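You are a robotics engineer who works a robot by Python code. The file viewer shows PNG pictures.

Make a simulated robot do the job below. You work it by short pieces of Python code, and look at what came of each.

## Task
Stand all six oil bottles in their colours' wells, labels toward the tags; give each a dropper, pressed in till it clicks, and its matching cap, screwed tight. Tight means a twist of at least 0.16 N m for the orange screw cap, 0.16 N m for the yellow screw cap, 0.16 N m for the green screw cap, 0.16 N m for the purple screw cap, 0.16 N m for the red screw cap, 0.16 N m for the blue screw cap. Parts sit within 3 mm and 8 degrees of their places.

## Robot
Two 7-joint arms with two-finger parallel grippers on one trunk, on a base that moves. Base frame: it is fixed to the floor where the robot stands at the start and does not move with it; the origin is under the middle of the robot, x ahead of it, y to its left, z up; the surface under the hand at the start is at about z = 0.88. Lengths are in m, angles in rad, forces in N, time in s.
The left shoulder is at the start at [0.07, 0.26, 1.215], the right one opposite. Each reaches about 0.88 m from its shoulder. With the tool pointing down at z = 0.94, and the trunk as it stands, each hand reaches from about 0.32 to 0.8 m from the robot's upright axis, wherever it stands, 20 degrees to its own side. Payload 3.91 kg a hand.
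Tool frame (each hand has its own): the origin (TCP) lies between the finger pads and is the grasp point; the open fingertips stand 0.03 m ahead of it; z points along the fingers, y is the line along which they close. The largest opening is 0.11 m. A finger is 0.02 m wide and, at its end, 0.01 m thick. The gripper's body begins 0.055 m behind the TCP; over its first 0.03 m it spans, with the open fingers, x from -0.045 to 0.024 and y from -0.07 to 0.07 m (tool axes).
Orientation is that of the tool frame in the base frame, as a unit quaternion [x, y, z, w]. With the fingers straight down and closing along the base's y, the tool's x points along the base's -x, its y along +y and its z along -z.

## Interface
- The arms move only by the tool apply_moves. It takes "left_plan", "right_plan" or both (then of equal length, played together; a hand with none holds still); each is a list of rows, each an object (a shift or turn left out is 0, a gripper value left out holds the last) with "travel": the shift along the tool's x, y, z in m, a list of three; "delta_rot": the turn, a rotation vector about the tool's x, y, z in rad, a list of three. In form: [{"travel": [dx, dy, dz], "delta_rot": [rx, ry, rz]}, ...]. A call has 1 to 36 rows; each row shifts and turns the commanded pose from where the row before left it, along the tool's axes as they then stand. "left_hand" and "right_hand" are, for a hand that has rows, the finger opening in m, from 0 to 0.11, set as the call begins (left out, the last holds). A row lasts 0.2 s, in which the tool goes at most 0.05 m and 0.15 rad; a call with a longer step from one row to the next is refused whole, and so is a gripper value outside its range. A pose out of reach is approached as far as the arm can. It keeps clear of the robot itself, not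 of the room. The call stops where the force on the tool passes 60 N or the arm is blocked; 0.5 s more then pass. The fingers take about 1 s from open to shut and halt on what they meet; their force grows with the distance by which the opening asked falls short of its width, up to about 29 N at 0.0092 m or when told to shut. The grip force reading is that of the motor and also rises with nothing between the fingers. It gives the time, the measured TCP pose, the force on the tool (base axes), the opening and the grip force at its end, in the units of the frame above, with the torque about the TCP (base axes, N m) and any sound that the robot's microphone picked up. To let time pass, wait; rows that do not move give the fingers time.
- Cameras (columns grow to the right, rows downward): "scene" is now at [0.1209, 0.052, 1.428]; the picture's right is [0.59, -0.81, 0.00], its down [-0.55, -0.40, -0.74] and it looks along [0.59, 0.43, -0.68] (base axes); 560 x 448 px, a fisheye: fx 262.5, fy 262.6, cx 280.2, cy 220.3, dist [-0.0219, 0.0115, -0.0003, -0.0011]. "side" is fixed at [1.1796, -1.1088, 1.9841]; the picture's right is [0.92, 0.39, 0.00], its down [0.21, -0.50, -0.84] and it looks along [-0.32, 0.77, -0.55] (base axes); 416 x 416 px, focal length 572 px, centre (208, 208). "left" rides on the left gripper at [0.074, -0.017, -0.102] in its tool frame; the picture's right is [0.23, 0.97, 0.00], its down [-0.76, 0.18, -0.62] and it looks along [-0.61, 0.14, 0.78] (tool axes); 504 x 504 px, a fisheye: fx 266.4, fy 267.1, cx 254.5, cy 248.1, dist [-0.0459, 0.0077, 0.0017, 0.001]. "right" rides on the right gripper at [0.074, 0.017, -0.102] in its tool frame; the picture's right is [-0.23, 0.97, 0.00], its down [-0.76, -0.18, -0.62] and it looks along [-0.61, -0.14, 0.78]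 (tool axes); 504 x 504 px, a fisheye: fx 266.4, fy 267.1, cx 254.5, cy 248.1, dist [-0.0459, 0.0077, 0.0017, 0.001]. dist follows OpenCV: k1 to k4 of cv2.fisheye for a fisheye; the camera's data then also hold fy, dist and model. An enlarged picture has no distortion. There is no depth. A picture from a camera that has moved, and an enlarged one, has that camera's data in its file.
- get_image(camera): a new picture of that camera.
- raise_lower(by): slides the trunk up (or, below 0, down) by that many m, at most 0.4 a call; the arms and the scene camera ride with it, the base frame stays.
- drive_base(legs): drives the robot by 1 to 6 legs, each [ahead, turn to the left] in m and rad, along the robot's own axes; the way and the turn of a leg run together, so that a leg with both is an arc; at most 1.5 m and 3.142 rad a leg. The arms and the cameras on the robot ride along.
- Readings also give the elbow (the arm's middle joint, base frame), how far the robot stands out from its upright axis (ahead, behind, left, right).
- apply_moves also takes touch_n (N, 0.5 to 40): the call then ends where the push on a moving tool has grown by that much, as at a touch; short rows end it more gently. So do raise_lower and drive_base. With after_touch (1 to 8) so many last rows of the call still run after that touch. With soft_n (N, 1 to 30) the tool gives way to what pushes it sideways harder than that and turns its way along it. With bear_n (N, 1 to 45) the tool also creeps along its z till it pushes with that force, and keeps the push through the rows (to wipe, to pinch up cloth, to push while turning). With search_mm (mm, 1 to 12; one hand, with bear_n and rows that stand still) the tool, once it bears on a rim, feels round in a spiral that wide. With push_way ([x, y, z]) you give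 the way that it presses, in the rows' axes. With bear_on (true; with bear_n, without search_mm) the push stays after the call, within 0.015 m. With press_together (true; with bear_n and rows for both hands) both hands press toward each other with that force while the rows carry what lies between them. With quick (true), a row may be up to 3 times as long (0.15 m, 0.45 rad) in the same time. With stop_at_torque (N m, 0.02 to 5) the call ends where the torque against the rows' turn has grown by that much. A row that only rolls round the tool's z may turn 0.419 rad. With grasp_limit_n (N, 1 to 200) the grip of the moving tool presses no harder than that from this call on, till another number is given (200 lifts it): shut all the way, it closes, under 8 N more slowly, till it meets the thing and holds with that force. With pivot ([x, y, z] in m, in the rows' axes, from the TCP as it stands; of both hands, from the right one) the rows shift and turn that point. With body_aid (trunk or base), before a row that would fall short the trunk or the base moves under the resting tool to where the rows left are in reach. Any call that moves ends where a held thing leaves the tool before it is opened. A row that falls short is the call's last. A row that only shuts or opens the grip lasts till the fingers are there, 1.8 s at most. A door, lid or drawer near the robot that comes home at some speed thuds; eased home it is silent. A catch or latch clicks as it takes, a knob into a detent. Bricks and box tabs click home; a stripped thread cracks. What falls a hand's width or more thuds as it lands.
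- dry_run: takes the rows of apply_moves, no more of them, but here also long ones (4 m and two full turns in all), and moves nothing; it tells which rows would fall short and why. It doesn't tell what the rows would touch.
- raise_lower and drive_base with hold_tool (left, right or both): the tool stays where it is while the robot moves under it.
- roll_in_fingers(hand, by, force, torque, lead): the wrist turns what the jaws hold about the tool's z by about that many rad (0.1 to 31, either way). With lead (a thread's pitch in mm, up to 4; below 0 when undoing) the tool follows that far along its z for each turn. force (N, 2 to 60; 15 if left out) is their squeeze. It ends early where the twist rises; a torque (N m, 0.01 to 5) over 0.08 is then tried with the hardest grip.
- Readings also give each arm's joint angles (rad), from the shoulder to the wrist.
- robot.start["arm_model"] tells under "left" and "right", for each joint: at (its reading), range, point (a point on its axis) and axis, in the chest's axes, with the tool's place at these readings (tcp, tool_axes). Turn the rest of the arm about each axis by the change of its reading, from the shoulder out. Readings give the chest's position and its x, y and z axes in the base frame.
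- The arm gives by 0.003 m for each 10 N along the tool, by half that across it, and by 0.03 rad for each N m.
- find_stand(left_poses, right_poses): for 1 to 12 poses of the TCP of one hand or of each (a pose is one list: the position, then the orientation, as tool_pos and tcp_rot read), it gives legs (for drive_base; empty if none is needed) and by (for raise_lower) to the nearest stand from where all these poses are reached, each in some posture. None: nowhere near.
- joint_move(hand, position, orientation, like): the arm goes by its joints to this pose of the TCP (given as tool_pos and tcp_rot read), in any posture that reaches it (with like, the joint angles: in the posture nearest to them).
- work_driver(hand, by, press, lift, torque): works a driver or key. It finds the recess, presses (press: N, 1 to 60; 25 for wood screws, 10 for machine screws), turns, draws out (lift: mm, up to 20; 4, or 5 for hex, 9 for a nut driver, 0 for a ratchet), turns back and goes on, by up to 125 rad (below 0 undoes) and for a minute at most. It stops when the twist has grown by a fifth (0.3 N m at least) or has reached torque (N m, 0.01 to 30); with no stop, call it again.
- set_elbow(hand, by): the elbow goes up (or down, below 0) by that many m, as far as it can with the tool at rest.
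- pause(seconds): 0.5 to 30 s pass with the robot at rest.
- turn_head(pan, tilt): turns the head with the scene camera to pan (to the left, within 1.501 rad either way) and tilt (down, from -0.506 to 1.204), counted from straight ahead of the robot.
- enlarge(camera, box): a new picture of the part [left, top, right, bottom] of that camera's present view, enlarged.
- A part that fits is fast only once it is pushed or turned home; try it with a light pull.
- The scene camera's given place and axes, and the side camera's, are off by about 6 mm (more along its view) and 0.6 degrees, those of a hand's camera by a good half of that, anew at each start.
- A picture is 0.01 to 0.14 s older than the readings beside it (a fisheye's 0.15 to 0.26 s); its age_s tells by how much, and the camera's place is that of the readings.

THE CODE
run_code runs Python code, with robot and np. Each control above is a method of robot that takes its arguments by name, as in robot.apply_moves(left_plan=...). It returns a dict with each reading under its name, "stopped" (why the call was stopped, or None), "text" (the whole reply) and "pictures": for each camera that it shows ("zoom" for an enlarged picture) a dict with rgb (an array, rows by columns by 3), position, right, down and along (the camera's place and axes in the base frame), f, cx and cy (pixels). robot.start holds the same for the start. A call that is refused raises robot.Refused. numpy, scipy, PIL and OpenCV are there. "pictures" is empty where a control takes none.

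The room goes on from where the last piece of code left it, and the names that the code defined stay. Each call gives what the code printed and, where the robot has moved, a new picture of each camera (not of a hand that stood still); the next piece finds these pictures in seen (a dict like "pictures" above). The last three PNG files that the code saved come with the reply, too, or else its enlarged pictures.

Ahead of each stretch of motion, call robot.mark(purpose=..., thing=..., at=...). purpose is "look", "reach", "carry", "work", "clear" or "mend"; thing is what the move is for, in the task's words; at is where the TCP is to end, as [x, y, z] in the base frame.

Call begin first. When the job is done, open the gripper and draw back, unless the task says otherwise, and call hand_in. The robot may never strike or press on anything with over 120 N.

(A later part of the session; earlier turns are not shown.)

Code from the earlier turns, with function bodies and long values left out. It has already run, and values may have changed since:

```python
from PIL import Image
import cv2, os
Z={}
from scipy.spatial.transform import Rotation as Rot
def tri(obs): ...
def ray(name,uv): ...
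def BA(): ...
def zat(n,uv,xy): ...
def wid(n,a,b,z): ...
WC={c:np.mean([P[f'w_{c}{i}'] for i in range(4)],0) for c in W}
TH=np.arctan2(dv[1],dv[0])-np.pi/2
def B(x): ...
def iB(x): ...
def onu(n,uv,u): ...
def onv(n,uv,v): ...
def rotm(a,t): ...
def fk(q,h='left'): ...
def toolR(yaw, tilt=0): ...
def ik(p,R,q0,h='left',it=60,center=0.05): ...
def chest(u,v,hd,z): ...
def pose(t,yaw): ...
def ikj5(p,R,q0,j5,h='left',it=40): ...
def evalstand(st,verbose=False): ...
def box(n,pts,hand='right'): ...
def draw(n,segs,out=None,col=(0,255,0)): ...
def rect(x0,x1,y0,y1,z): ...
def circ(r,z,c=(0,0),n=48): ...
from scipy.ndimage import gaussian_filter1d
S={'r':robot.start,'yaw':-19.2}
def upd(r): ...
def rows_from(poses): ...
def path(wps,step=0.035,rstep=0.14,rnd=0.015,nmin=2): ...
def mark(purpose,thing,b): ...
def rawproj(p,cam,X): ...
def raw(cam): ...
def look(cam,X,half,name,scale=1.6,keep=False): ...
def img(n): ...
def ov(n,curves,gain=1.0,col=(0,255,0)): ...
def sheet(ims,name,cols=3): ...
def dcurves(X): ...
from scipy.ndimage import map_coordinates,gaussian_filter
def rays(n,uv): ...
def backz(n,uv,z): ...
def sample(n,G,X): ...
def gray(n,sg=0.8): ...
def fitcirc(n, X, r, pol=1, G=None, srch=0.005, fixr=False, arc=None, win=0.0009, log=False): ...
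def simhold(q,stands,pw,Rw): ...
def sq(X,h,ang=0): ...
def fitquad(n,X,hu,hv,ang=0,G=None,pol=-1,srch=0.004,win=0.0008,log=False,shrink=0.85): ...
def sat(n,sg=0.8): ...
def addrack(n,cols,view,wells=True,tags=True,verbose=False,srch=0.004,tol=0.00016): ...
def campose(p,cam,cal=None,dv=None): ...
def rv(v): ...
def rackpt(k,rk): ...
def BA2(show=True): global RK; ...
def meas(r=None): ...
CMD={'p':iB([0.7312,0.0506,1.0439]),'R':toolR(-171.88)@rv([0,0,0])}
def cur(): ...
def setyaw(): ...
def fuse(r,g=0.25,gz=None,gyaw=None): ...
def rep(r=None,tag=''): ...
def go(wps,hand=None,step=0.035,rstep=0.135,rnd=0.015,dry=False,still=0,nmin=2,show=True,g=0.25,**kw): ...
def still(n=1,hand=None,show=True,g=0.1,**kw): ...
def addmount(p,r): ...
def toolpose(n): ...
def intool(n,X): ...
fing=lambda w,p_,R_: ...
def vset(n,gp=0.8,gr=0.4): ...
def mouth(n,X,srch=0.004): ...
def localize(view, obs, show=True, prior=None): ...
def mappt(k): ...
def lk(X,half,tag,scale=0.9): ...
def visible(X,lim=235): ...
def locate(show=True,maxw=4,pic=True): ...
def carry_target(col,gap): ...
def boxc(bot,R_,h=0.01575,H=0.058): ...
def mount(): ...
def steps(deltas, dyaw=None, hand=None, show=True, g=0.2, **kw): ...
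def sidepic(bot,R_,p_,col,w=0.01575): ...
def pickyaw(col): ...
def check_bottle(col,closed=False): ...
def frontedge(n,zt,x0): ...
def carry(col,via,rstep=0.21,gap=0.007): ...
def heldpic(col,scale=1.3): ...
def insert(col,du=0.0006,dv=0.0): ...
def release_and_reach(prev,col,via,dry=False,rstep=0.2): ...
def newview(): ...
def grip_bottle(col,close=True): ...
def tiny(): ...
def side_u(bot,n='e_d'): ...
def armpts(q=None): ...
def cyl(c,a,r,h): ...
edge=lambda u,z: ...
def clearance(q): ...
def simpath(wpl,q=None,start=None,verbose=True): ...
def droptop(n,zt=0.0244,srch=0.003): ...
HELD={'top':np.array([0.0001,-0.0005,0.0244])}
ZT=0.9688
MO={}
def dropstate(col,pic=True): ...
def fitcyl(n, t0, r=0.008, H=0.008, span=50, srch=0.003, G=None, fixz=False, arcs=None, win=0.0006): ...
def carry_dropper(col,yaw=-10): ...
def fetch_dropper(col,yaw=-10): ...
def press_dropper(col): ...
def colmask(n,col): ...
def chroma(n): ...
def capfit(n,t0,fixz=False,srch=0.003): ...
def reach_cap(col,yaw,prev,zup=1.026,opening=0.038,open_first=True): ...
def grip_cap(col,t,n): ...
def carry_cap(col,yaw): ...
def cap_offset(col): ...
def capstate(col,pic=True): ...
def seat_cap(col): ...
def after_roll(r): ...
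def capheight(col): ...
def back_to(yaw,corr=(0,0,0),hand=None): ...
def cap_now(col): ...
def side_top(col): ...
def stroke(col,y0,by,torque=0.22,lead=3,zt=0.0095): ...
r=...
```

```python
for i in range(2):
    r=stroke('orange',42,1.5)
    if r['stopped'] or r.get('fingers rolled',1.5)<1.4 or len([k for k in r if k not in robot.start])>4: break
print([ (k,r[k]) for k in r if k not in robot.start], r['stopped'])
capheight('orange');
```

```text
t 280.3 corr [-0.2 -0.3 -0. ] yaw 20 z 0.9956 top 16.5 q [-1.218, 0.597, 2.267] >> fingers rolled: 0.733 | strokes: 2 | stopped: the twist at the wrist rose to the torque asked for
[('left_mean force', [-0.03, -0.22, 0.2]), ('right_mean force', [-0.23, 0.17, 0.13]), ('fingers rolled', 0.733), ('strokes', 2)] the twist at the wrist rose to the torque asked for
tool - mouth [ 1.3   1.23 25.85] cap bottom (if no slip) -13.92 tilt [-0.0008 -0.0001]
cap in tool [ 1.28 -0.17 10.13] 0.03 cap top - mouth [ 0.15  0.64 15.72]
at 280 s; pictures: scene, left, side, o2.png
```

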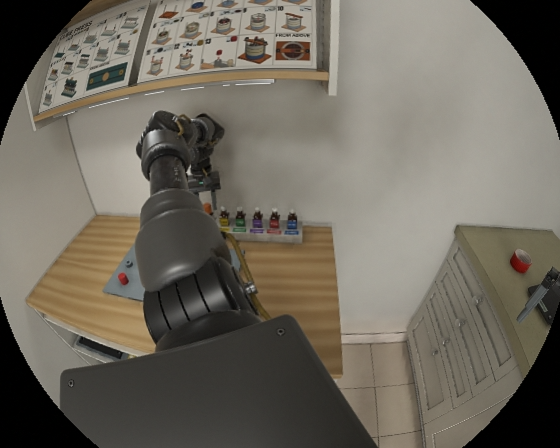

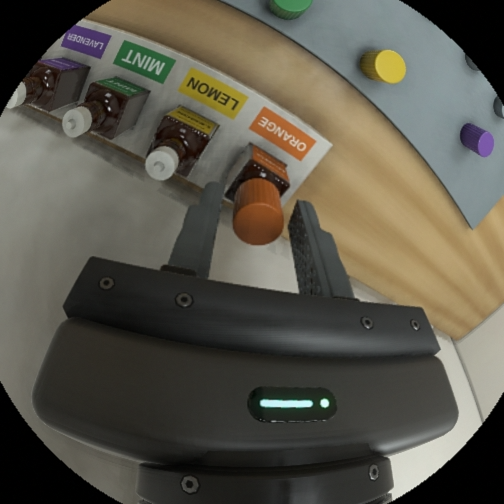

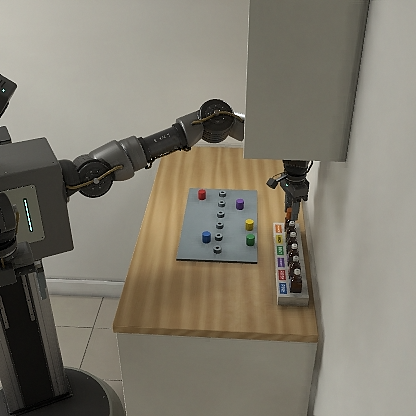

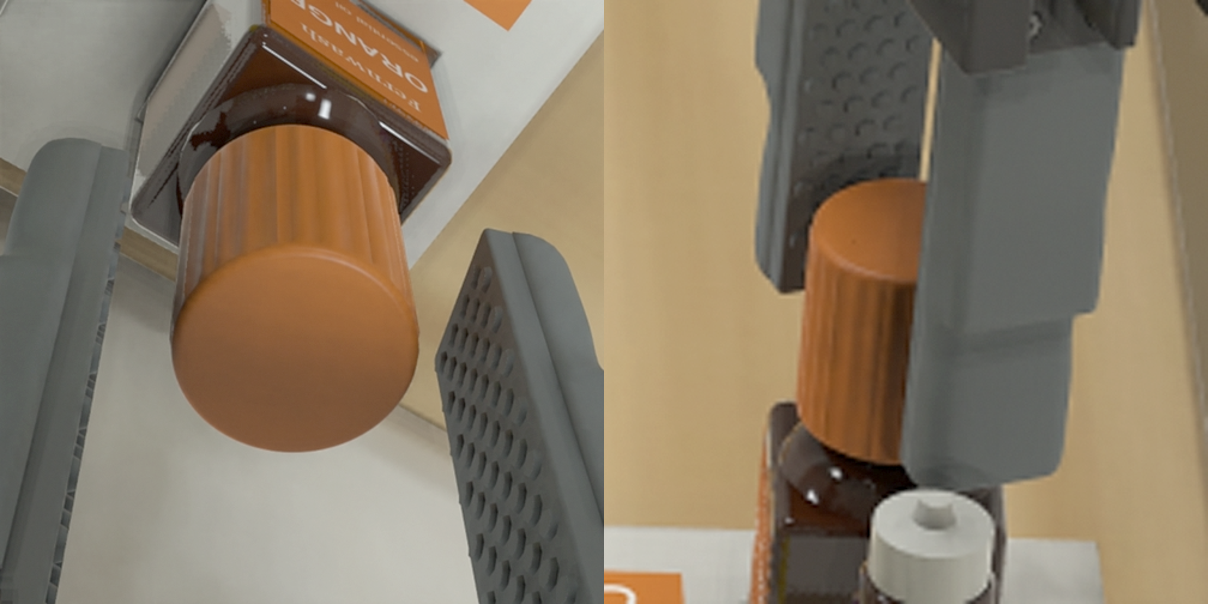

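```python
s0=robot.start; Rh=Rot.from_quat(s0['right_tcp_rot']).as_matrix(); ph=np.array(s0['right_tool_pos'])
def ontoolx(n,uv,x):
    o,d=ray(n,uv); o=(o-ph)@Rh; d=d@Rh; return o+d*(x-o[0])/d[0]
Z['s11']['view']='0scene'; Z['d4']['view']='0side'
for x in [0.021,0.024]:
    print(x,[ontoolx('s11',q,x).round(4) for q in [(118,572),(146,512),(178,460),(630,562),(575,632)]])
segs=[box('s11',p_) for p_ in [rect(-.022,.022,-.056,.056,-.055),rect(-.022,.022,-.056,.056,-.07),rect(-.022,.022,-.056,.056,-.097)]]
draw('s11',segs)
draw('d4',[box('d4',p_) for p_ in [rect(-.022,.022,-.056,.056,-.055),rect(-.022,.022,-.056,.056,-.07),rect(-.022,.022,-.056,.056,-.097)]])
a=np.array(Image.open('s11_o.png'))[380:740,80:700]; b=np.array(Image.open('d4_o.png'))[280:640,20:420]
os.remove('s11_o.png'); os.remove('d4_o.png'); sheet([a,b],'o1',2)
```

```text
0.021 [array([ 0.021 ,  0.0548, -0.0504]), array([ 0.021 ,  0.056 , -0.0751]), array([ 0.021 ,  0.0548, -0.095 ]), array([ 0.021 , -0.054 , -0.0964]), array([ 0.021 , -0.057 , -0.0736])]
0.024 [array([ 0.024 ,  0.0549, -0.052 ]), array([ 0.024 ,  0.0561, -0.0765]), array([ 0.024 ,  0.055 , -0.0962]), array([ 0.024 , -0.0528, -0.0976]), array([ 0.024 , -0.0558, -0.0749])]
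at 280 s; pictures: o1.png
```

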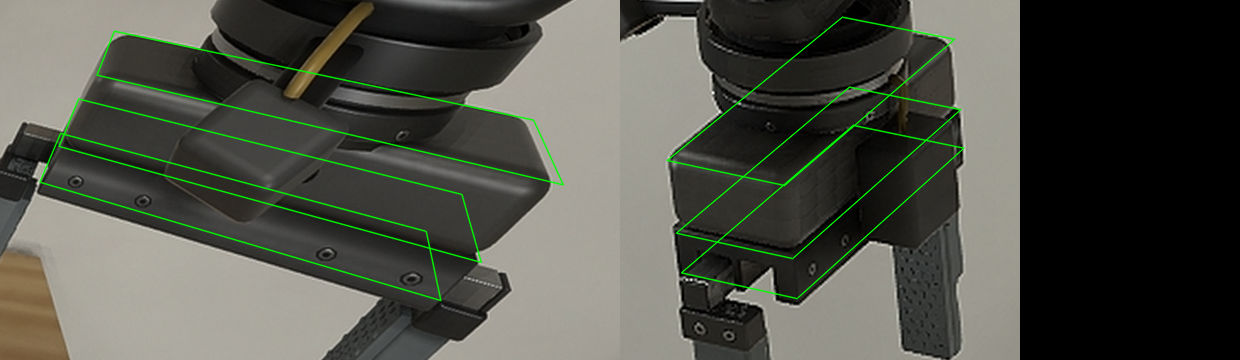

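```python
def carry_cap(col,yaw):
    p=B(CMD['p']); w=B(MO[col]); zh=ZT+0.0112+0.007+HELD['cap'][2]+0.030; y0=S['yaw']
    wp=[(p[0],p[1],p[2]+0.04,y0),(p[0]+0.3*(0.868-p[0]),p[1]+0.35*(w[1]-p[1]),1.0,0.6*y0+0.4*yaw),(0.868,w[1]+0.005*np.sign(p[1]-w[1]),zh+0.004,yaw),(w[0]-0.003,w[1],zh+0.005,yaw),(w[0],w[1],zh,yaw)]
    simpath(wp,verbose=False); print('worst',S['worst'].round(3)); assert S['worst'][0]>0.0 and S['worst'][1]>0.008
    mark('carry',col+' screw cap',wp[-1]); go(wp,step=0.033,rnd=0.01)
    return cap_offset(col)
vset(S['n0'],0.8,0.2)
t,n=reach_cap('yellow',32,'orange screw cap',open_first=False,opening=None)
if np.abs(t[:2]).max()<0.003:
    grip_cap('yellow',t,n); carry_cap('yellow',32)
```

```text
vision-cmd mm [ 2.  -0.1 -0.9] mrad [-0.1  0.2  1.4]
worst [0.199 0.043 0.028]
 t 282.6 cmd [0.79   0.1095 0.9238] yaw 31.96 inn [-1.7  0.1 -0.3] [ 6.  3. -3.] F [-0.1  0.   0. ] T [0.01 0.04 0.04] w 0.0407 ff 0.1 stop None
   q [0.997, 2.107, -1.635, 1.597, -0.997, 0.265, 2.756] elbow [0.58 0.16 1.3 ] chest z 1.2141
   >> left joints allow a turn about the tool's z of: [6.283, -0.349]
cap in tool [0.53 0.06 8.7 ] 0.033 expected z 9.0
grip 0.0257 29.0 cap [-0.47  0.38  8.96] 0.004
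worst [0.077 0.04  0.025]
 t 285.6 cmd [0.9185 0.0209 1.0261] yaw 32.11 inn [0.4 0.6 0.4] [-4. -0.  8.] F [-0.4  0.4 -0.1] T [ 0.    0.01 -0.02] w 0.0257 ff 29.8 stop None
   q [0.155, 1.911, -0.695, 1.052, -1.271, 0.555, 2.627] elbow [0.68 0.04 1.33] chest z 1.2145
   >> left joints allow a turn about the tool's z of: [6.283, -0.349]
v73 n 16 dv mm [-0.  -0.2 -0.8] [-0.6 -0.4 -0.8] rms 0.06
vision-cmd mm [ 0.3  0.2 -0.6] mrad [-4.  -0.1  4.8]
cap bottom - mouth [ 0.64  0.69 17.75] tilt [ 0.0003 -0.005 ]
at 286 s; pictures: scene, left, side, o2.png
```

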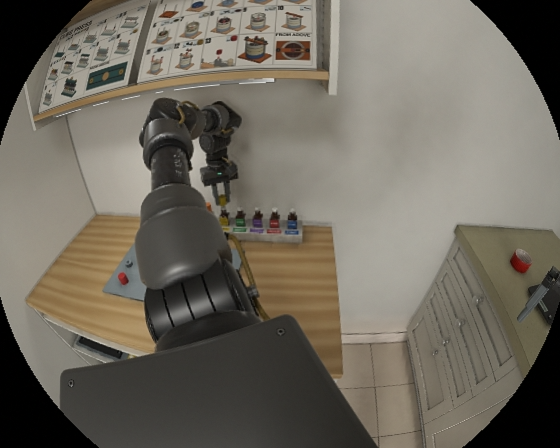

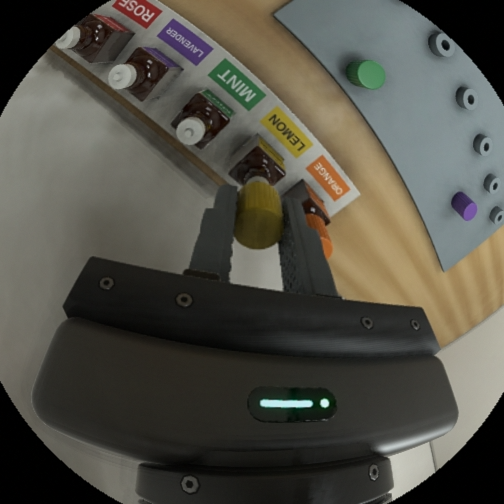

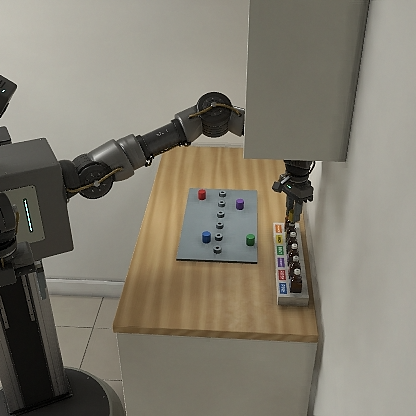

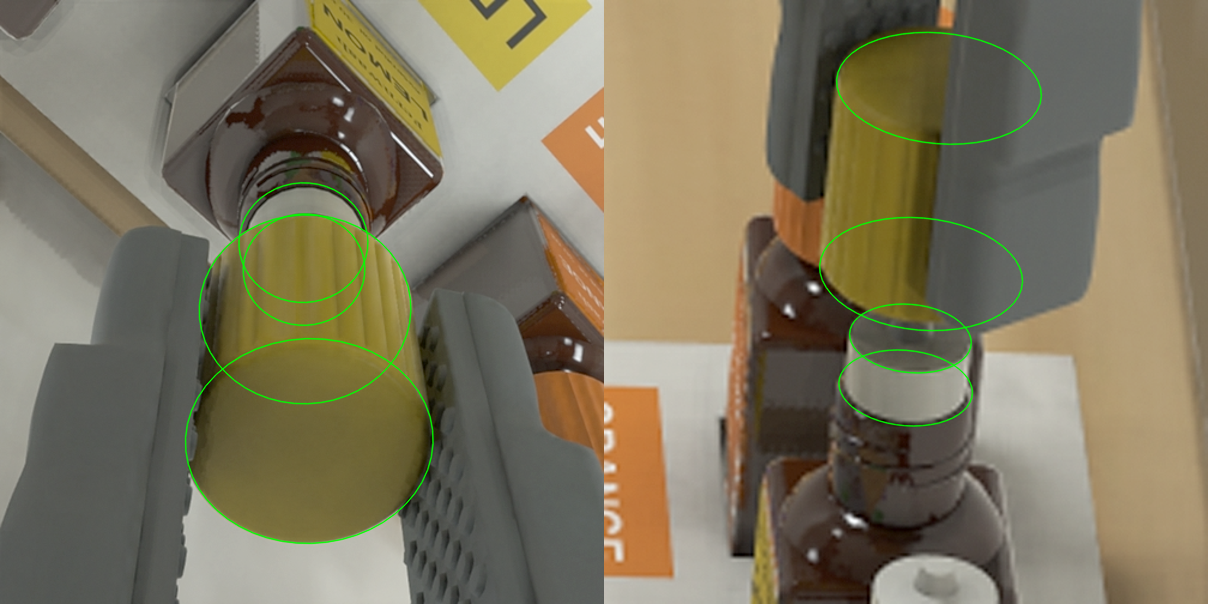

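```python
def roll_rows(dy,dz=0.0,corr=(0,0,0),rmax=0.3):
    k=int(np.ceil(abs(np.radians(dy))/rmax))+1; w=np.ones(k); w[0]=w[-1]=0.5; w=np.cumsum(w)/w.sum()
    p,R=cur(); y=S['yaw']; poses=[(p+iB(np.array(corr)*min(1,2*a))+[0,0,dz*a],toolR(y+dy*a)) for a in w]
    return poses
def extra(r):
    known=('time','left_','right_','trunk travel','robot x','stands out','chest ','head pan','left joints allow')
    return ' | '.join(l for l in r['text'].split('\n') if not l.startswith(known))
def screw(col,yend,first=False):
    y=S['yaw']; dy=yend-y; poses=roll_rows(dy,dz=0.003*dy/360-(0.0005 if first else 0))
    rows=([] if first else [{'travel':[0,0,0]}])+rows_from(poses)
    r=robot.apply_moves(left_plan=rows,left_hand=0.0205,quick=True,stop_at_torque=0.15)
    CMD['p'],CMD['R']=poses[-1]; S['yaw']=yend
    p,R=meas(r); xb=B(R[:,0]); ym=np.degrees(np.arctan2(-xb[1],-xb[0]))
    if abs(ym-yend)>2: CMD['R']=toolR(ym); S['yaw']=ym
    fuse(r,0.15); S['turn']+=np.radians(y-S['yaw'])
    print('screw t',r['time'],'yaw %.0f turn %.2f'%(S['yaw'],S['turn']),'F',B(r['left_force']).round(1),'Tz',r['left_torque'][2],'w',r['left_gripper_width'],'ff',r['left_finger_force'],'top %.1f'%side_top(col),'q',r['left_joint angles'][4:],extra(r))
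    return r
def unwind(col,y0,zt=0.0095):
    # open, and roll back while centring on the bottle's well
    t,er,n=cap_now(col); p_,R_=toolpose(n); e=B(R_@(t-[0,0,zt])); e[2]=np.clip(e[2],-0.001,0.001)*0.5
    if er>0.00008 or np.abs(e).max()>0.003: e=np.zeros(3)
    dwell=B(WC[col]-CMD['p']); e[:2]=0.7*e[:2]+0.3*dwell[:2]
    poses=roll_rows(y0-S['yaw'],corr=e,rmax=0.38)
    r=robot.apply_moves(left_plan=[{'travel':[0,0,0]}]+rows_from(poses),left_hand=0.036,quick=True)
    CMD['p'],CMD['R']=poses[-1]; S['yaw']=y0; fuse(r,0.15)
    print('back  t',r['time'],'cap was',(t*1000).round(1),'corr',(e*1000).round(1),'inn',S['inn'][0].round(1),S['inn'][1].round(0),'F',B(r['left_force']).round(1),'w',r['left_gripper_width'],'q',r['left_joint angles'][4:],extra(r))
    return r
r=seat_cap('yellow'); n=capstate('yellow',False); vset(S['n0'],0.9,0.2); print('top',side_top('yellow'))
p_,R_=toolpose(S['n0']); seat=p_[2]-HELD['cap'][2]-0.030-ZT
if r['stopped'] and seat<-0.006:
    S['turn']=0; mark('work','yellow screw cap',B(CMD['p'])-[0,0,0.006])
    r=screw('yellow',-100,True)
    if not r['stopped']:
        unwind('yellow',32); r=screw('yellow',-100)
capheight('yellow');
```

```text
t 288.5 cmd [0.9181 0.0205 0.9994] yaw 32.22 inn [-0.2  0.9 10.4] [-4. -0.  5.] F [-1.  -0.6  0.6] T [ 0.03  0.04 -0.01] w 0.0257 ff 28.8 stop stopped in row 12 (left hand): the force on the tool changed by as much as was asked; the commanded pose now lies on the row's line, as far along as the tool got
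   q [0.199, 1.866, -0.735, 1.059, -1.243, 0.51, 2.642] elbow [0.68 0.04 1.31] chest z 1.2145
   >> left joints allow a turn about the tool's z of: [6.283, -0.349] | stopped in row 12 (left hand): the force on the tool changed by as much as was asked; the commanded pose now lies on the row's line, as far along as the tool got
tool - mouth [ 0.79 -0.01 29.91] cap bottom (if no slip) -9.04 tilt [-0.0004 -0.0043]
vision-cmd mm [ 1.   0.2 -0.7] mrad [-3.5  0.4  3. ]
top 21.6
screw t 290.6 yaw -100 turn 2.31 F [-0.1  2.2  2.1] Tz 0.05 w 0.0258 ff 15.5 top 20.6 q [-0.567, 0.754, 0.773] 
back  t 293.2 cap was [0.2 0.1 8.1] corr [-0.1  0.3  0.5] inn [-1.4 -0.3  0.1] [-2. -0. -1.] F [0.7 0.2 0.9] w 0.0357 q [-1.241, 0.504, 2.646] 
screw t 295.9 yaw -100 turn 4.61 F [-0.4  1.6 -0.4] Tz 0.02 w 0.0259 ff 17.0 top 20.0 q [-0.567, 0.764, 0.777] 
tool - mouth [ 0.13 -0.49 27.34] cap bottom (if no slip) -11.62 tilt [-0.0058  0.0025]
cap in tool [-0.11  0.05  7.2 ] 0.049 cap top - mouth [ 0.13 -0.6  20.13]
at 296 s; pictures: scene, left, side, o2.png
```

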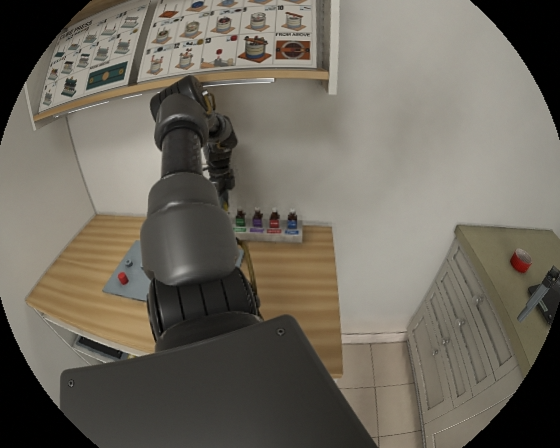

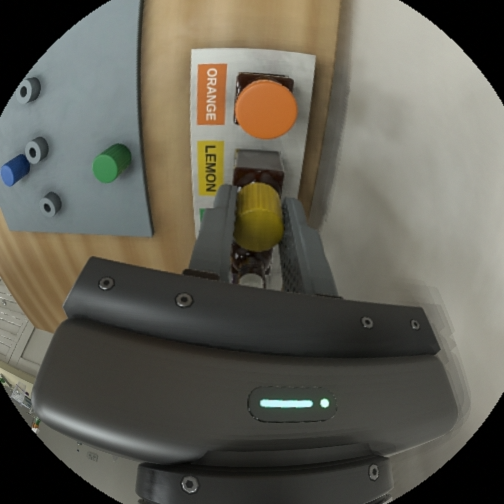

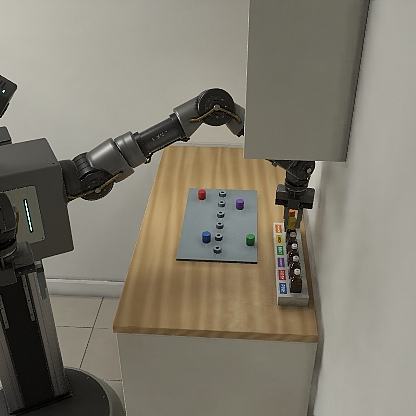

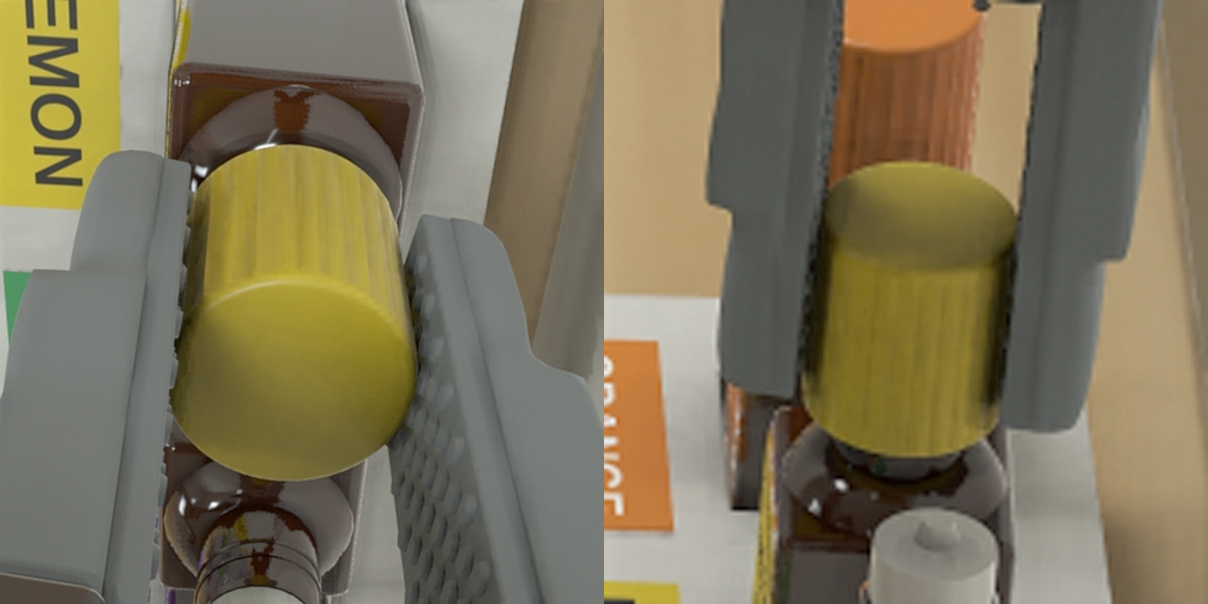

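```python
q=np.array(S['r']['left_joint angles']); print(q,B(S['r']['left_elbow']),clearance(q))
w=B(WC['yellow']); q1=simpath([(w[0],w[1],0.997,32)])
for c,y0 in [('green',30),('purple',25),('red',20),('blue',12)]:
    w2=B(WC[c]); print(c)
    q2=simpath([(0.87,w2[1],1.02,y0),(w2[0],w2[1],1.0,y0)],q1,(w[0],w[1],0.997,32),False)
    simpath([(w2[0],w2[1],1.0,y) for y in (y0,-20,-50,-75,-100)],q2,(w2[0],w2[1],1.0,y0))
```

```text
[-0.147  2.059 -0.958  1.253 -0.567  0.764  0.777] [ 0.6774 -0.0017  1.3647] (np.float64(0.0300042994578284), np.float64(0.0502910479375277))
[ 0.9183  0.0212  0.997  32.    ] [ 0.21  1.85 -0.71  1.05 -1.27  0.48  2.62] marg 0.19 cupb 0.032 wall 0.027 elbow [0.68 0.04 1.3 ]
green
[ 0.9183 -0.0368  1.     30.    ] [ 0.04  1.83 -0.43  1.11 -1.34  0.4   2.69] marg 0.13 cupb 0.057 wall 0.024 elbow [0.69 0.03 1.3 ]
[  0.9183  -0.0368   1.     -20.    ] [-0.04  1.91 -0.54  1.19 -1.14  0.53  1.94] marg 0.14 cupb 0.041 wall 0.025 elbow [0.68 0.02 1.32]
[  0.9183  -0.0368   1.     -50.    ] [-0.1   1.97 -0.61  1.23 -1.    0.6   1.5 ] marg 0.33 cupb 0.034 wall 0.033 elbow [0.68 0.01 1.34]
[  0.9183  -0.0368   1.     -75.    ] [-0.15  2.01 -0.67  1.27 -0.87  0.65  1.14] marg 0.47 cupb 0.031 wall 0.038 elbow [ 0.68 -0.    1.35]
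[   0.9183   -0.0368    1.     -100.    ] [-0.2   2.05 -0.73  1.3  -0.73  0.69  0.79] marg 0.51 cupb 0.027 wall 0.043 elbow [ 0.68 -0.01  1.36]
purple
[ 0.9184 -0.0948  1.     25.    ] [-0.25  1.86 -0.15  1.18 -1.3   0.41  2.76] marg 0.17 cupb 0.046 wall 0.027 elbow [ 0.7  -0.    1.31]
[  0.9184  -0.0948   1.     -20.    ] [-0.26  1.93 -0.29  1.23 -1.14  0.51  2.06] marg 0.18 cupb 0.032 wall 0.028 elbow [ 0.69 -0.01  1.33]
[  0.9184  -0.0948   1.     -50.    ] [-0.28  1.98 -0.38  1.27 -1.02  0.57  1.61] marg 0.33 cupb 0.027 wall 0.035 elbow [ 0.69 -0.02  1.34]
[  0.9184  -0.0948   1.     -75.    ] [-0.31  2.03 -0.45  1.3  -0.9   0.62  1.25] marg 0.46 cupb 0.024 wall 0.040 elbow [ 0.69 -0.03  1.35]
[   0.9184   -0.0948    1.     -100.    ] [-0.34  2.08 -0.53  1.33 -0.77  0.66  0.89] marg 0.49 cupb 0.023 wall 0.044 elbow [ 0.69 -0.04  1.36]
red
[ 0.9184 -0.1528  1.     20.    ] [-0.51  1.94  0.03  1.22 -1.2   0.48  2.83] marg 0.17 cupb 0.030 wall 0.034 elbow [ 0.71 -0.04  1.32]
[  0.9184  -0.1528   1.     -20.    ] [-0.49  2.   -0.11  1.26 -1.06  0.55  2.21] marg 0.22 cupb 0.022 wall 0.034 elbow [ 0.7  -0.05  1.34]
[  0.9184  -0.1528   1.     -50.    ] [-0.48  2.05 -0.22  1.29 -0.94  0.6   1.76] marg 0.41 cupb 0.019 wall 0.040 elbow [ 0.7  -0.06  1.35]
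[  0.9184  -0.1528   1.     -75.    ] [-0.49  2.1  -0.3   1.32 -0.82  0.64  1.39] marg 0.47 cupb 0.019 wall 0.044 elbow [ 0.7  -0.07  1.36]
[   0.9184   -0.1528    1.     -100.    ] [-0.5   2.14 -0.38  1.34 -0.7   0.67  1.03] marg 0.42 cupb 0.017 wall 0.048 elbow [ 0.69 -0.08  1.37]
blue
[ 0.9184 -0.2108  1.     12.    ] [-0.7   2.05  0.14  1.22 -1.1   0.54  2.83] marg 0.17 cupb 0.021 wall 0.041 elbow [ 0.71 -0.09  1.33]
[  0.9184  -0.2108   1.     -20.    ] [-0.67  2.09  0.02  1.25 -0.99  0.6   2.34] marg 0.21 cupb 0.017 wall 0.041 elbow [ 0.71 -0.1   1.34]
[  0.9184  -0.2108   1.     -50.    ] [-0.66  2.14 -0.09  1.28 -0.87  0.64  1.89] marg 0.43 cupb 0.017 wall 0.045 elbow [ 0.7  -0.11  1.35]
[  0.9184  -0.2108   1.     -75.    ] [-0.65  2.18 -0.18  1.3  -0.75  0.68  1.53] marg 0.39 cupb 0.018 wall 0.049 elbow [ 0.7  -0.11  1.36]
[   0.9184   -0.2108    1.     -100.    ] [-0.66  2.22 -0.27  1.33 -0.62  0.71  1.17] marg 0.34 cupb 0.015 wall 0.053 elbow [ 0.7  -0.12  1.37]
at 296 s; pictures: none, as the robot has not moved
```

```python
def safe_roll(y):
    p=B(CMD['p']); simpath([(p[0],p[1],p[2],y)],verbose=False); assert S['worst'][1]>0.008 and S['worst'][2]>0.01, S['worst']
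def finish(col,y0,yend=-100):
    for i in range(4):
        unwind(col,y0); safe_roll(yend)
        r=robot.roll_in_fingers(hand='left',by=float(np.radians(y0-yend)),force=15,torque=0.22,lead=3)
        S['r']=r; p,R=meas(r); xb=B(R[:,0]); y=np.degrees(np.arctan2(-xb[1],-xb[0])); CMD['R']=rv([0,0,np.radians(y-S['yaw'])])@CMD['R']; setyaw(); fuse(r,0.2,0.5)
        S['turn']+=r['fingers rolled']; print('final t',r['time'],'yaw %.0f turn %.2f'%(S['yaw'],S['turn']),'top %.1f'%side_top(col),extra(r))
        if r['stopped']: return 'torque asked' in r['stopped']
    return False
def run_down(col,y0,yend=-100,total=11.6):
    while S['turn']<total-0.6:
        unwind(col,y0); ye=max(yend,y0-np.degrees(total-S['turn'])); safe_roll(ye); r=screw(col,ye)
        if r['stopped']: return False
    return True
if run_down('yellow',32): print(finish('yellow',32))
capheight('yellow');
```

```text
back  t 298.8 cap was [-0.1  0.   7.1] corr [-0.  -0.   0.5] inn [-0.7 -0.1  0.3] [4. 0. 2.] F [-0.4  0.4  0.5] w 0.0358 q [-1.255, 0.489, 2.639] 
screw t 301.7 yaw -100 turn 6.92 F [0.9 1.8 1.7] Tz 0.02 w 0.0257 ff 14.8 top 18.0 q [-0.581, 0.756, 0.768] 
back  t 304.2 cap was [-0.7 -0.   8.4] corr [-0.1 -0.4  0.5] inn [-1.   0.3 -0.3] [4. 0. 3.] F [ 0.3  0.3 -0.8] w 0.0358 q [-1.271, 0.471, 2.632] 
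screw t 307.6 yaw -100 turn 9.22 F [0.6 0.6 0.7] Tz 0.05 w 0.0253 ff 14.4 top 17.4 q [-0.555, 0.745, 0.785] 
back  t 310.3 cap was [ 0.2 -0.   7.6] corr [0.1 0.3 0.5] inn [-2.1  0.7  1.3] [-2. -0.  8.] F [-0.5 -0.  -0.6] w 0.0358 q [-1.278, 0.469, 2.628] 
screw t 313.6 yaw -100 turn 11.53 F [0.1 1.4 0.7] Tz 0.0 w 0.0258 ff 14.4 top 16.0 q [-0.565, 0.757, 0.782] 
back  t 316.1 cap was [-0.2  0.   9.8] corr [ 0.2 -0.1 -0.2] inn [-0.  -0.2 -0.3] [ 0. -2.  1.] F [-0.4 -0.2 -0.3] w 0.0354 q [-1.274, 0.464, 2.627] 
final t 328.9 yaw 2 turn 12.35 top 22.7 fingers rolled: 0.82 | strokes: 2 | stopped: the twist at the wrist rose to the torque asked for
True
tool - mouth [ 0.33 -0.21 25.54] cap bottom (if no slip) -13.42 tilt [0.0016 0.0046]
cap in tool [0.24 0.61 9.63] 0.028 cap top - mouth [ 0.09  0.43 15.91]
at 329 s; pictures: scene, left, side, o2.png
```

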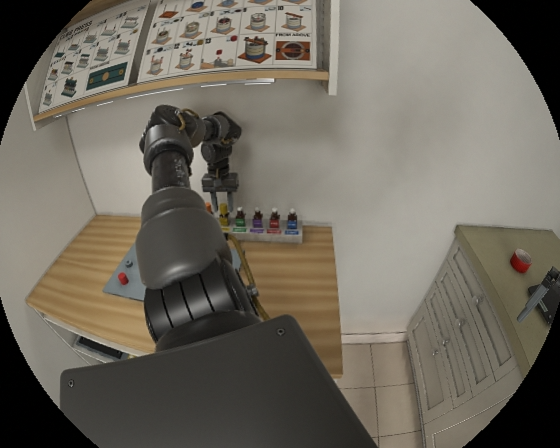

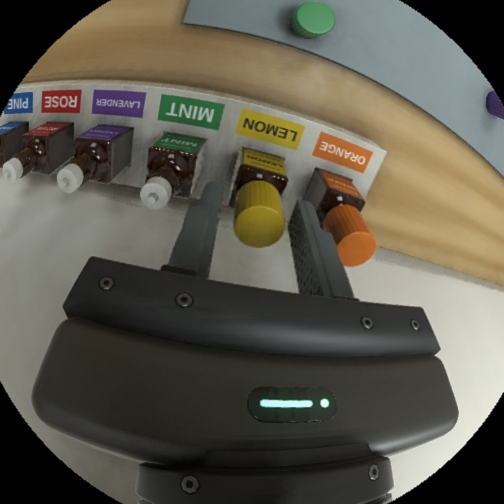

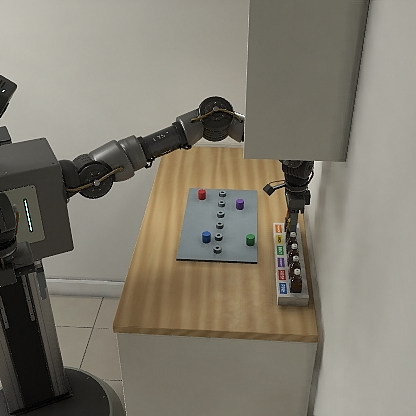

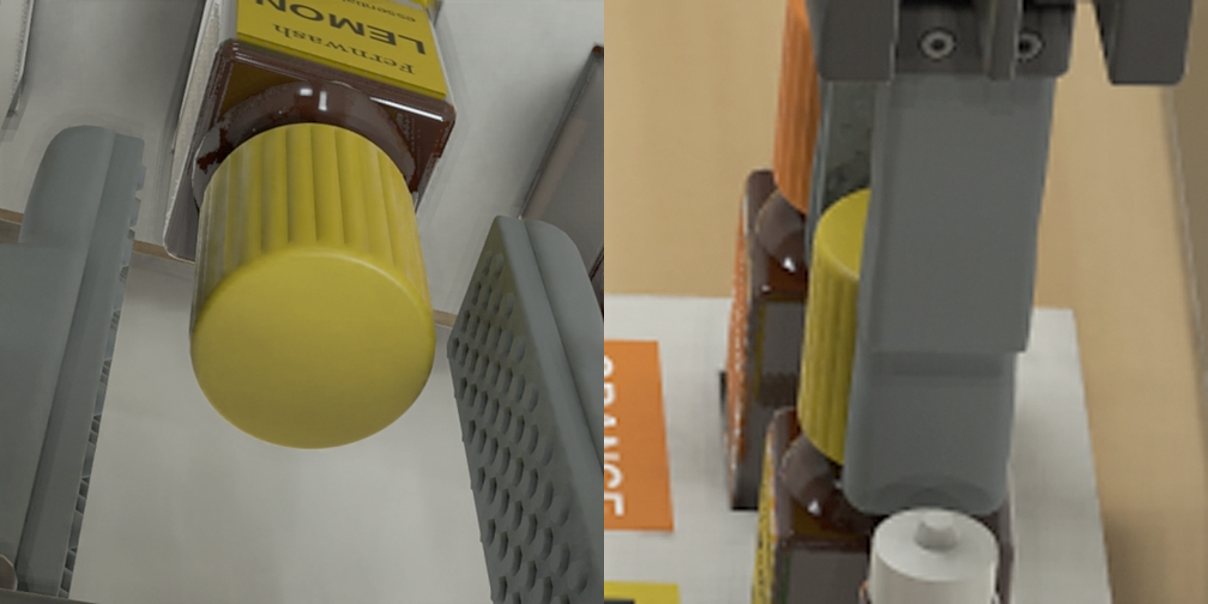

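```python
vset(S['n0'],0.8,0.2)
t,n=reach_cap('green',15,'yellow screw cap',open_first=False,opening=None)
if np.abs(t[:2]).max()<0.003:
    grip_cap('green',t,n); carry_cap('green',28)
```

```text
vision-cmd mm [ 0.8 -0.4 -1.3] mrad [ 3.9 -1.2  1.4]
worst [0.22  0.039 0.029]
 t 331.3 cmd [0.7931 0.0254 0.9241] yaw 15.10 inn [-1.3 -0.2  0.8] [ 4. -2.  7.] F [0.5 0.7 0.3] T [ 0.   -0.02  0.01] w 0.0404 ff 0.1 stop None
   q [0.81, 2.028, -1.436, 1.749, -0.962, 0.204, 2.717] elbow [0.61 0.13 1.32] chest z 1.2154
   >> left joints allow a turn about the tool's z of: [6.109, -0.349]
cap in tool [0.43 0.78 7.79] 0.027 expected z 9.3
grip 0.0254 28.5 cap [0.22 0.07 7.77] 0.006
worst [0.048 0.04  0.024]
 t 334.9 cmd [ 0.9177 -0.0363  1.0252] yaw 28.01 inn [-1.3  1.5  1.7] [ 2. -2.  1.] F [-0.4 -0.4 -0.4] T [-0.05 -0.02 -0.01] w 0.0252 ff 29.3 stop None
   q [0.03, 1.915, -0.504, 1.166, -1.267, 0.496, 2.709] elbow [0.68 0.02 1.33] chest z 1.2157
   >> left joints allow a turn about the tool's z of: [6.283, -0.349]
v84 n 16 dv mm [ 0.9 -0.9 -1.6] [1.2 0.6 1.8] rms 0.06
vision-cmd mm [-0.2  0.4 -1. ] mrad [ 2.3 -2.4  0.6]
cap bottom - mouth [-0.64  0.86 17.64] tilt [0.0028 0.0028]
at 335 s; pictures: scene, left, side, o2.png
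```

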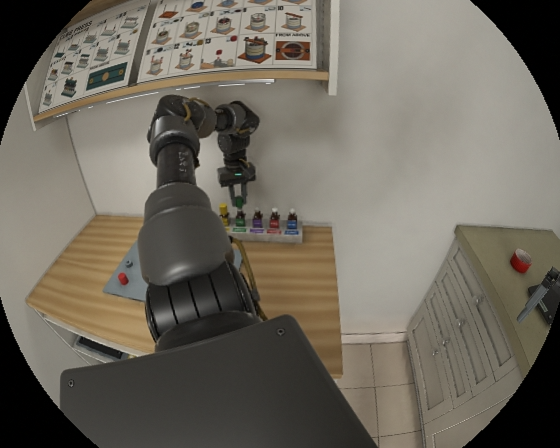

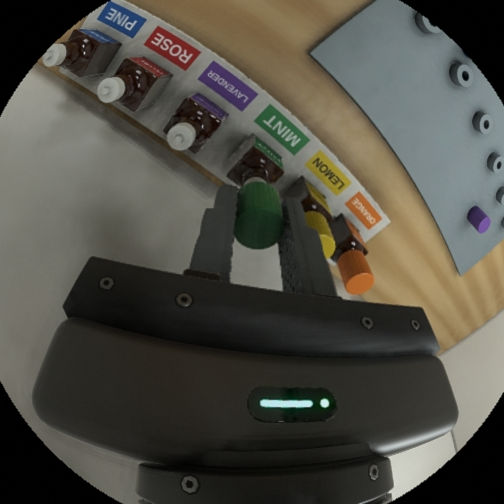

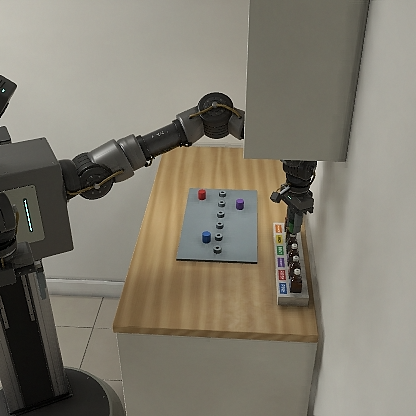

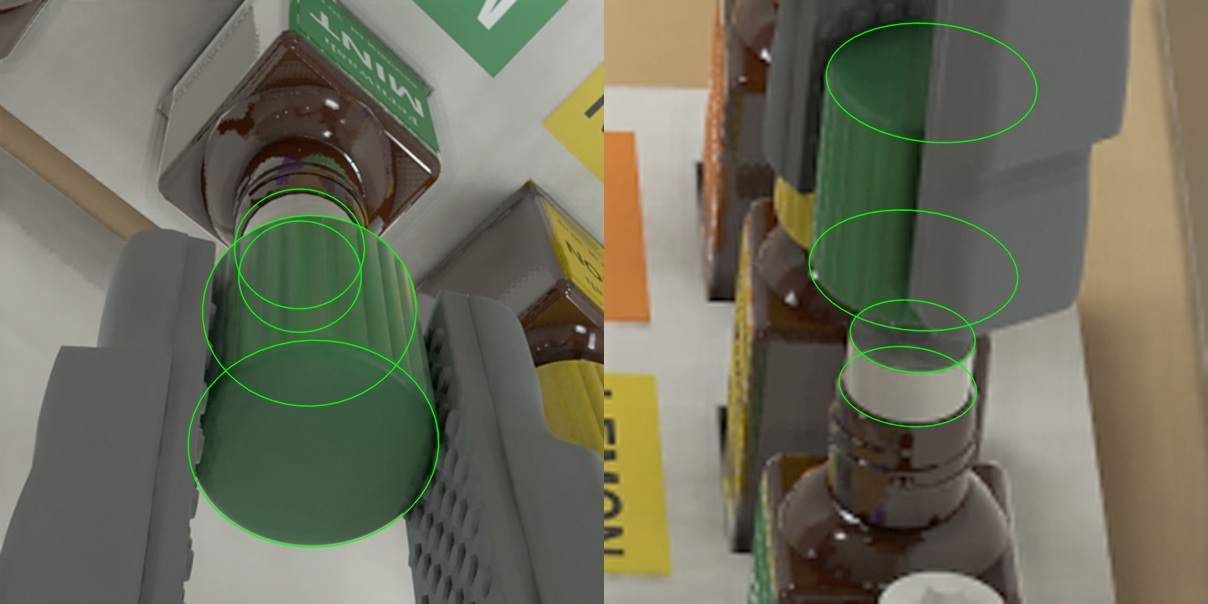

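```python
def do_cap(col,y0,yend=-102,total=11.4):
    r=seat_cap(col); n=capstate(col,False); vset(S['n0'],0.9,0.2)
    p_,R_=toolpose(S['n0']); seat=p_[2]-HELD['cap'][2]-0.030-ZT
    if not(r['stopped'] and seat<-0.006): print('not seated'); capstate(col); return False
    S['turn']=0; mark('work',col+' screw cap',B(CMD['p'])-[0,0,0.006]); safe_roll(yend)
    r=screw(col,yend,True)
    ok=(not r['stopped']) and run_down(col,y0,yend,total) and finish(col,y0,yend)
    X=capheight(col); vset(S['n0'],0.8,0.2); print('tight',ok); return ok and X[2]-ZT<0.0172
do_cap('green',28)
```

```text
t 337.9 cmd [ 0.9178 -0.0367  0.9999] yaw 28.02 inn [-1.7  0.5 12.1] [ 2. -4.  0.] F [ 0.6 -0.2  0.5] T [-0.04  0.06  0.  ] w 0.0252 ff 29.3 stop stopped in row 12 (left hand): the force on the tool changed by as much as was asked; the commanded pose now lies on the row's line, as far along as the tool got
   q [0.042, 1.868, -0.518, 1.171, -1.241, 0.449, 2.723] elbow [0.69 0.02 1.32] chest z 1.2157
   >> left joints allow a turn about the tool's z of: [6.283, -0.349] | stopped in row 12 (left hand): the force on the tool changed by as much as was asked; the commanded pose now lies on the row's line, as far along as the tool got
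tool - mouth [ 0.49 -0.05 29.67] cap bottom (if no slip) -8.10 tilt [0.0051 0.0025]
vision-cmd mm [ 0.7 -0.1 -1.4] mrad [ 2.  -4.4 -1.1]
screw t 340.1 yaw -102 turn 2.27 F [2.1 0.5 3.6] Tz 0.06 w 0.0255 ff 14.9 top 20.6 q [-0.614, 0.703, 0.822] 
back  t 342.6 cap was [-0.7  0.1  9.2] corr [-0.  -0.5  0.1] inn [-0.9 -0.8  0. ] [-4.  2. -4.] F [-0.4  0.3 -0.5] w 0.0355 q [-1.257, 0.443, 2.71] 
screw t 345.3 yaw -102 turn 4.54 F [-0.7  0.9 -0.5] Tz 0.01 w 0.0256 ff 15.0 top 20.2 q [-0.609, 0.71, 0.829] 
back  t 347.7 cap was [-1.2  0.2  7.5] corr [ 0.1 -0.7  0.5] inn [0.1 0.7 0.4] [ 4. -2.  1.] F [-0.3  0.1 -0.5] w 0.0358 q [-1.264, 0.435, 2.709] 
screw t 350.3 yaw -102 turn 6.81 F [-1.3  1.   0. ] Tz 0.01 w 0.0256 ff 14.1 top 17.7 q [-0.621, 0.707, 0.826] 
back  t 353.0 cap was [-1.2  0.1  8.4] corr [-0.1 -0.6  0.5] inn [-2.2  0.6  1.3] [-2. -0. -1.] F [ 0.   0.1 -0.9] w 0.036 q [-1.269, 0.435, 2.705] 
screw t 355.8 yaw -102 turn 9.08 F [0.6 1.1 1.6] Tz 0.02 w 0.0255 ff 14.0 top 16.3 q [-0.607, 0.696, 0.838] 
back  t 358.1 cap was [-1.2  0.   8.9] corr [ 0.1 -0.4  0.3] inn [-1.8  1.1 -0.4] [-4. -0.  5.] F [-0.4  0.4 -0.3] w 0.0356 q [-1.248, 0.45, 2.724] 
screw t 361.0 yaw -102 turn 11.35 F [-0.1  0.8  0.5] Tz -0.03 w 0.0255 ff 14.6 top 14.8 q [-0.63, 0.698, 0.82] 
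back  t 363.2 cap was [-0.9 -0.   8.3] corr [0.3 0.4 0. ] inn [ 0.9 -0.1  0. ] [-6.  2.  2.] F [-0.  -0.1  0.3] w 0.0354 q [-1.271, 0.429, 2.702] 
final t 370.6 yaw -102 turn 13.61 top 16.1 fingers rolled: 2.269 | strokes: 2
back  t 372.8 cap was [-0.8  0.3 10. ] corr [ 0.3 -0.4 -0.2] inn [ 0.5  0.5 -1.1] [2. 0. 2.] F [0.6 0.5 0.3] w 0.0358 q [-1.258, 0.442, 2.709] 
final t 386.5 yaw 7 turn 14.19 top 15.7 fingers rolled: 0.576 | strokes: 2 | stopped: the twist at the wrist rose to the torque asked for
tool - mouth [ 1.74  0.02 24.11] cap bottom (if no slip) -13.66 tilt [-0.0064  0.001 ]
cap in tool [-0.1   0.41 10.28] 0.034 cap top - mouth [ 1.73  0.44 13.84]
vision-cmd mm [ 1.7  0.7 -1.4] mrad [0.6 4.5 2.5]
tight True
at 387 s; pictures: scene, left, side, o2.png
```

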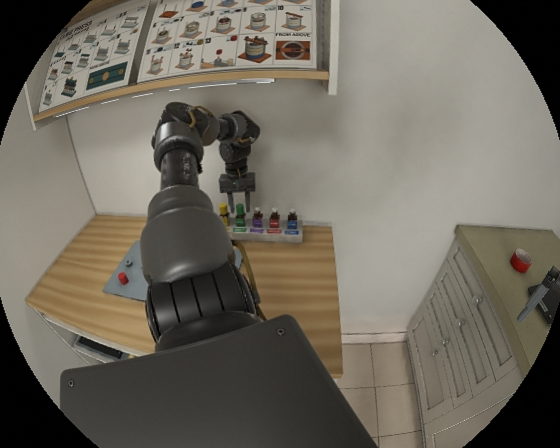

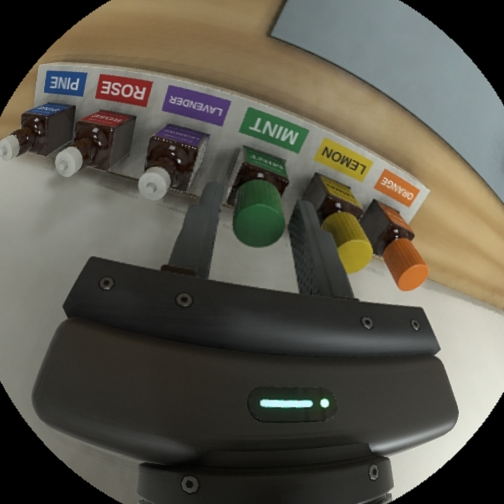

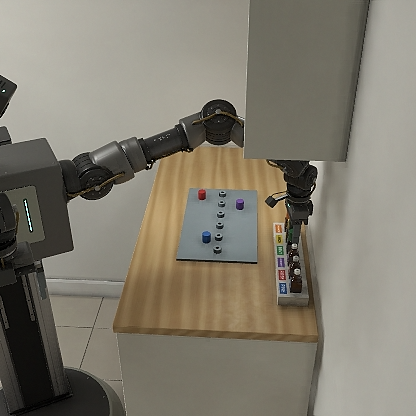

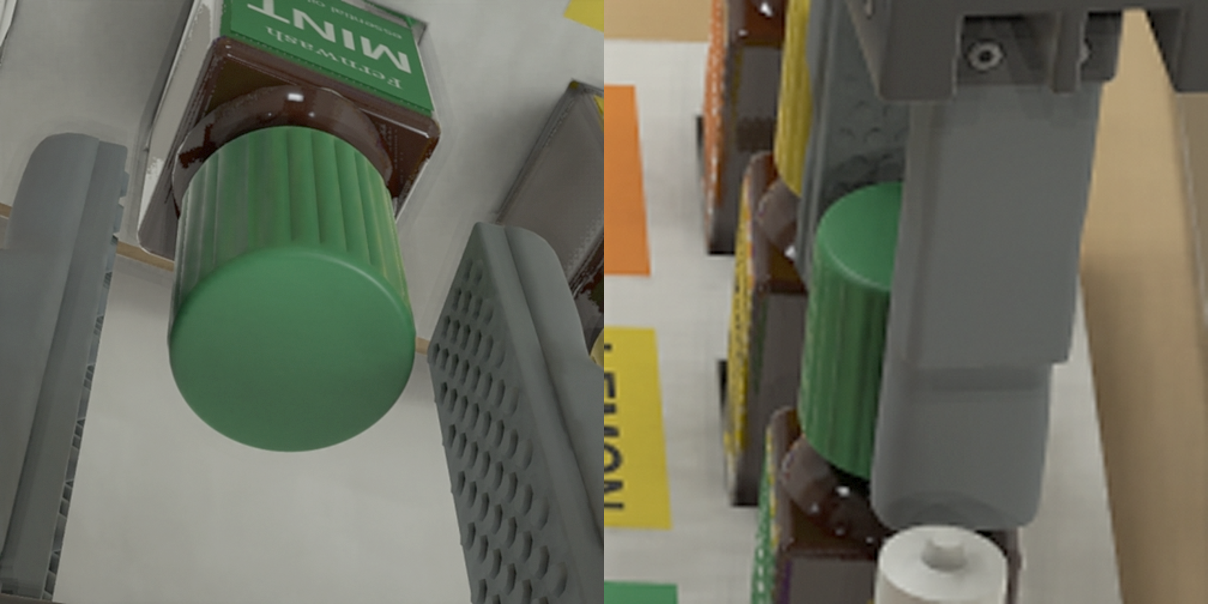

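```python
t,n=reach_cap('purple',24,'green screw cap',open_first=False,opening=None)
print([round(float(side_top(c)),1) for c in ['orange','yellow','green']])
X=WC['yellow']+[0,0,0.045]; look('scene',X,0.07,'h1',1.5); look('side',X,0.07,'h2',2.0)
cv=[circ(0.0133,ZT+0.016,WC[c][:2]) for c in ['orange','yellow','green']]
sheet([ov('h1',[],1.3),ov('h2',cv,1.3)],'o1',2); os.remove('o2.png')
```

```text
worst [0.199 0.038 0.028]
 t 390.0 cmd [0.7566 0.2324 0.9245] yaw 23.98 inn [-1.4  0.6  2.4] [-2.  8. -1.] F [ 0.1 -0.4  0.5] T [-0.01 -0.03 -0.03] w 0.0404 ff 0.1 stop None
   q [1.021, 2.208, -1.892, 1.395, -0.848, 0.443, 2.356] elbow [0.55 0.18 1.31] chest z 1.2156
   >> left joints allow a turn about the tool's z of: [6.283, -0.873]
cap in tool [-1.56  0.41 11.51] 0.002 expected z 9.7
[16.3, 16.3, 15.9]
at 390 s; pictures: scene, left, side, o1.png
```

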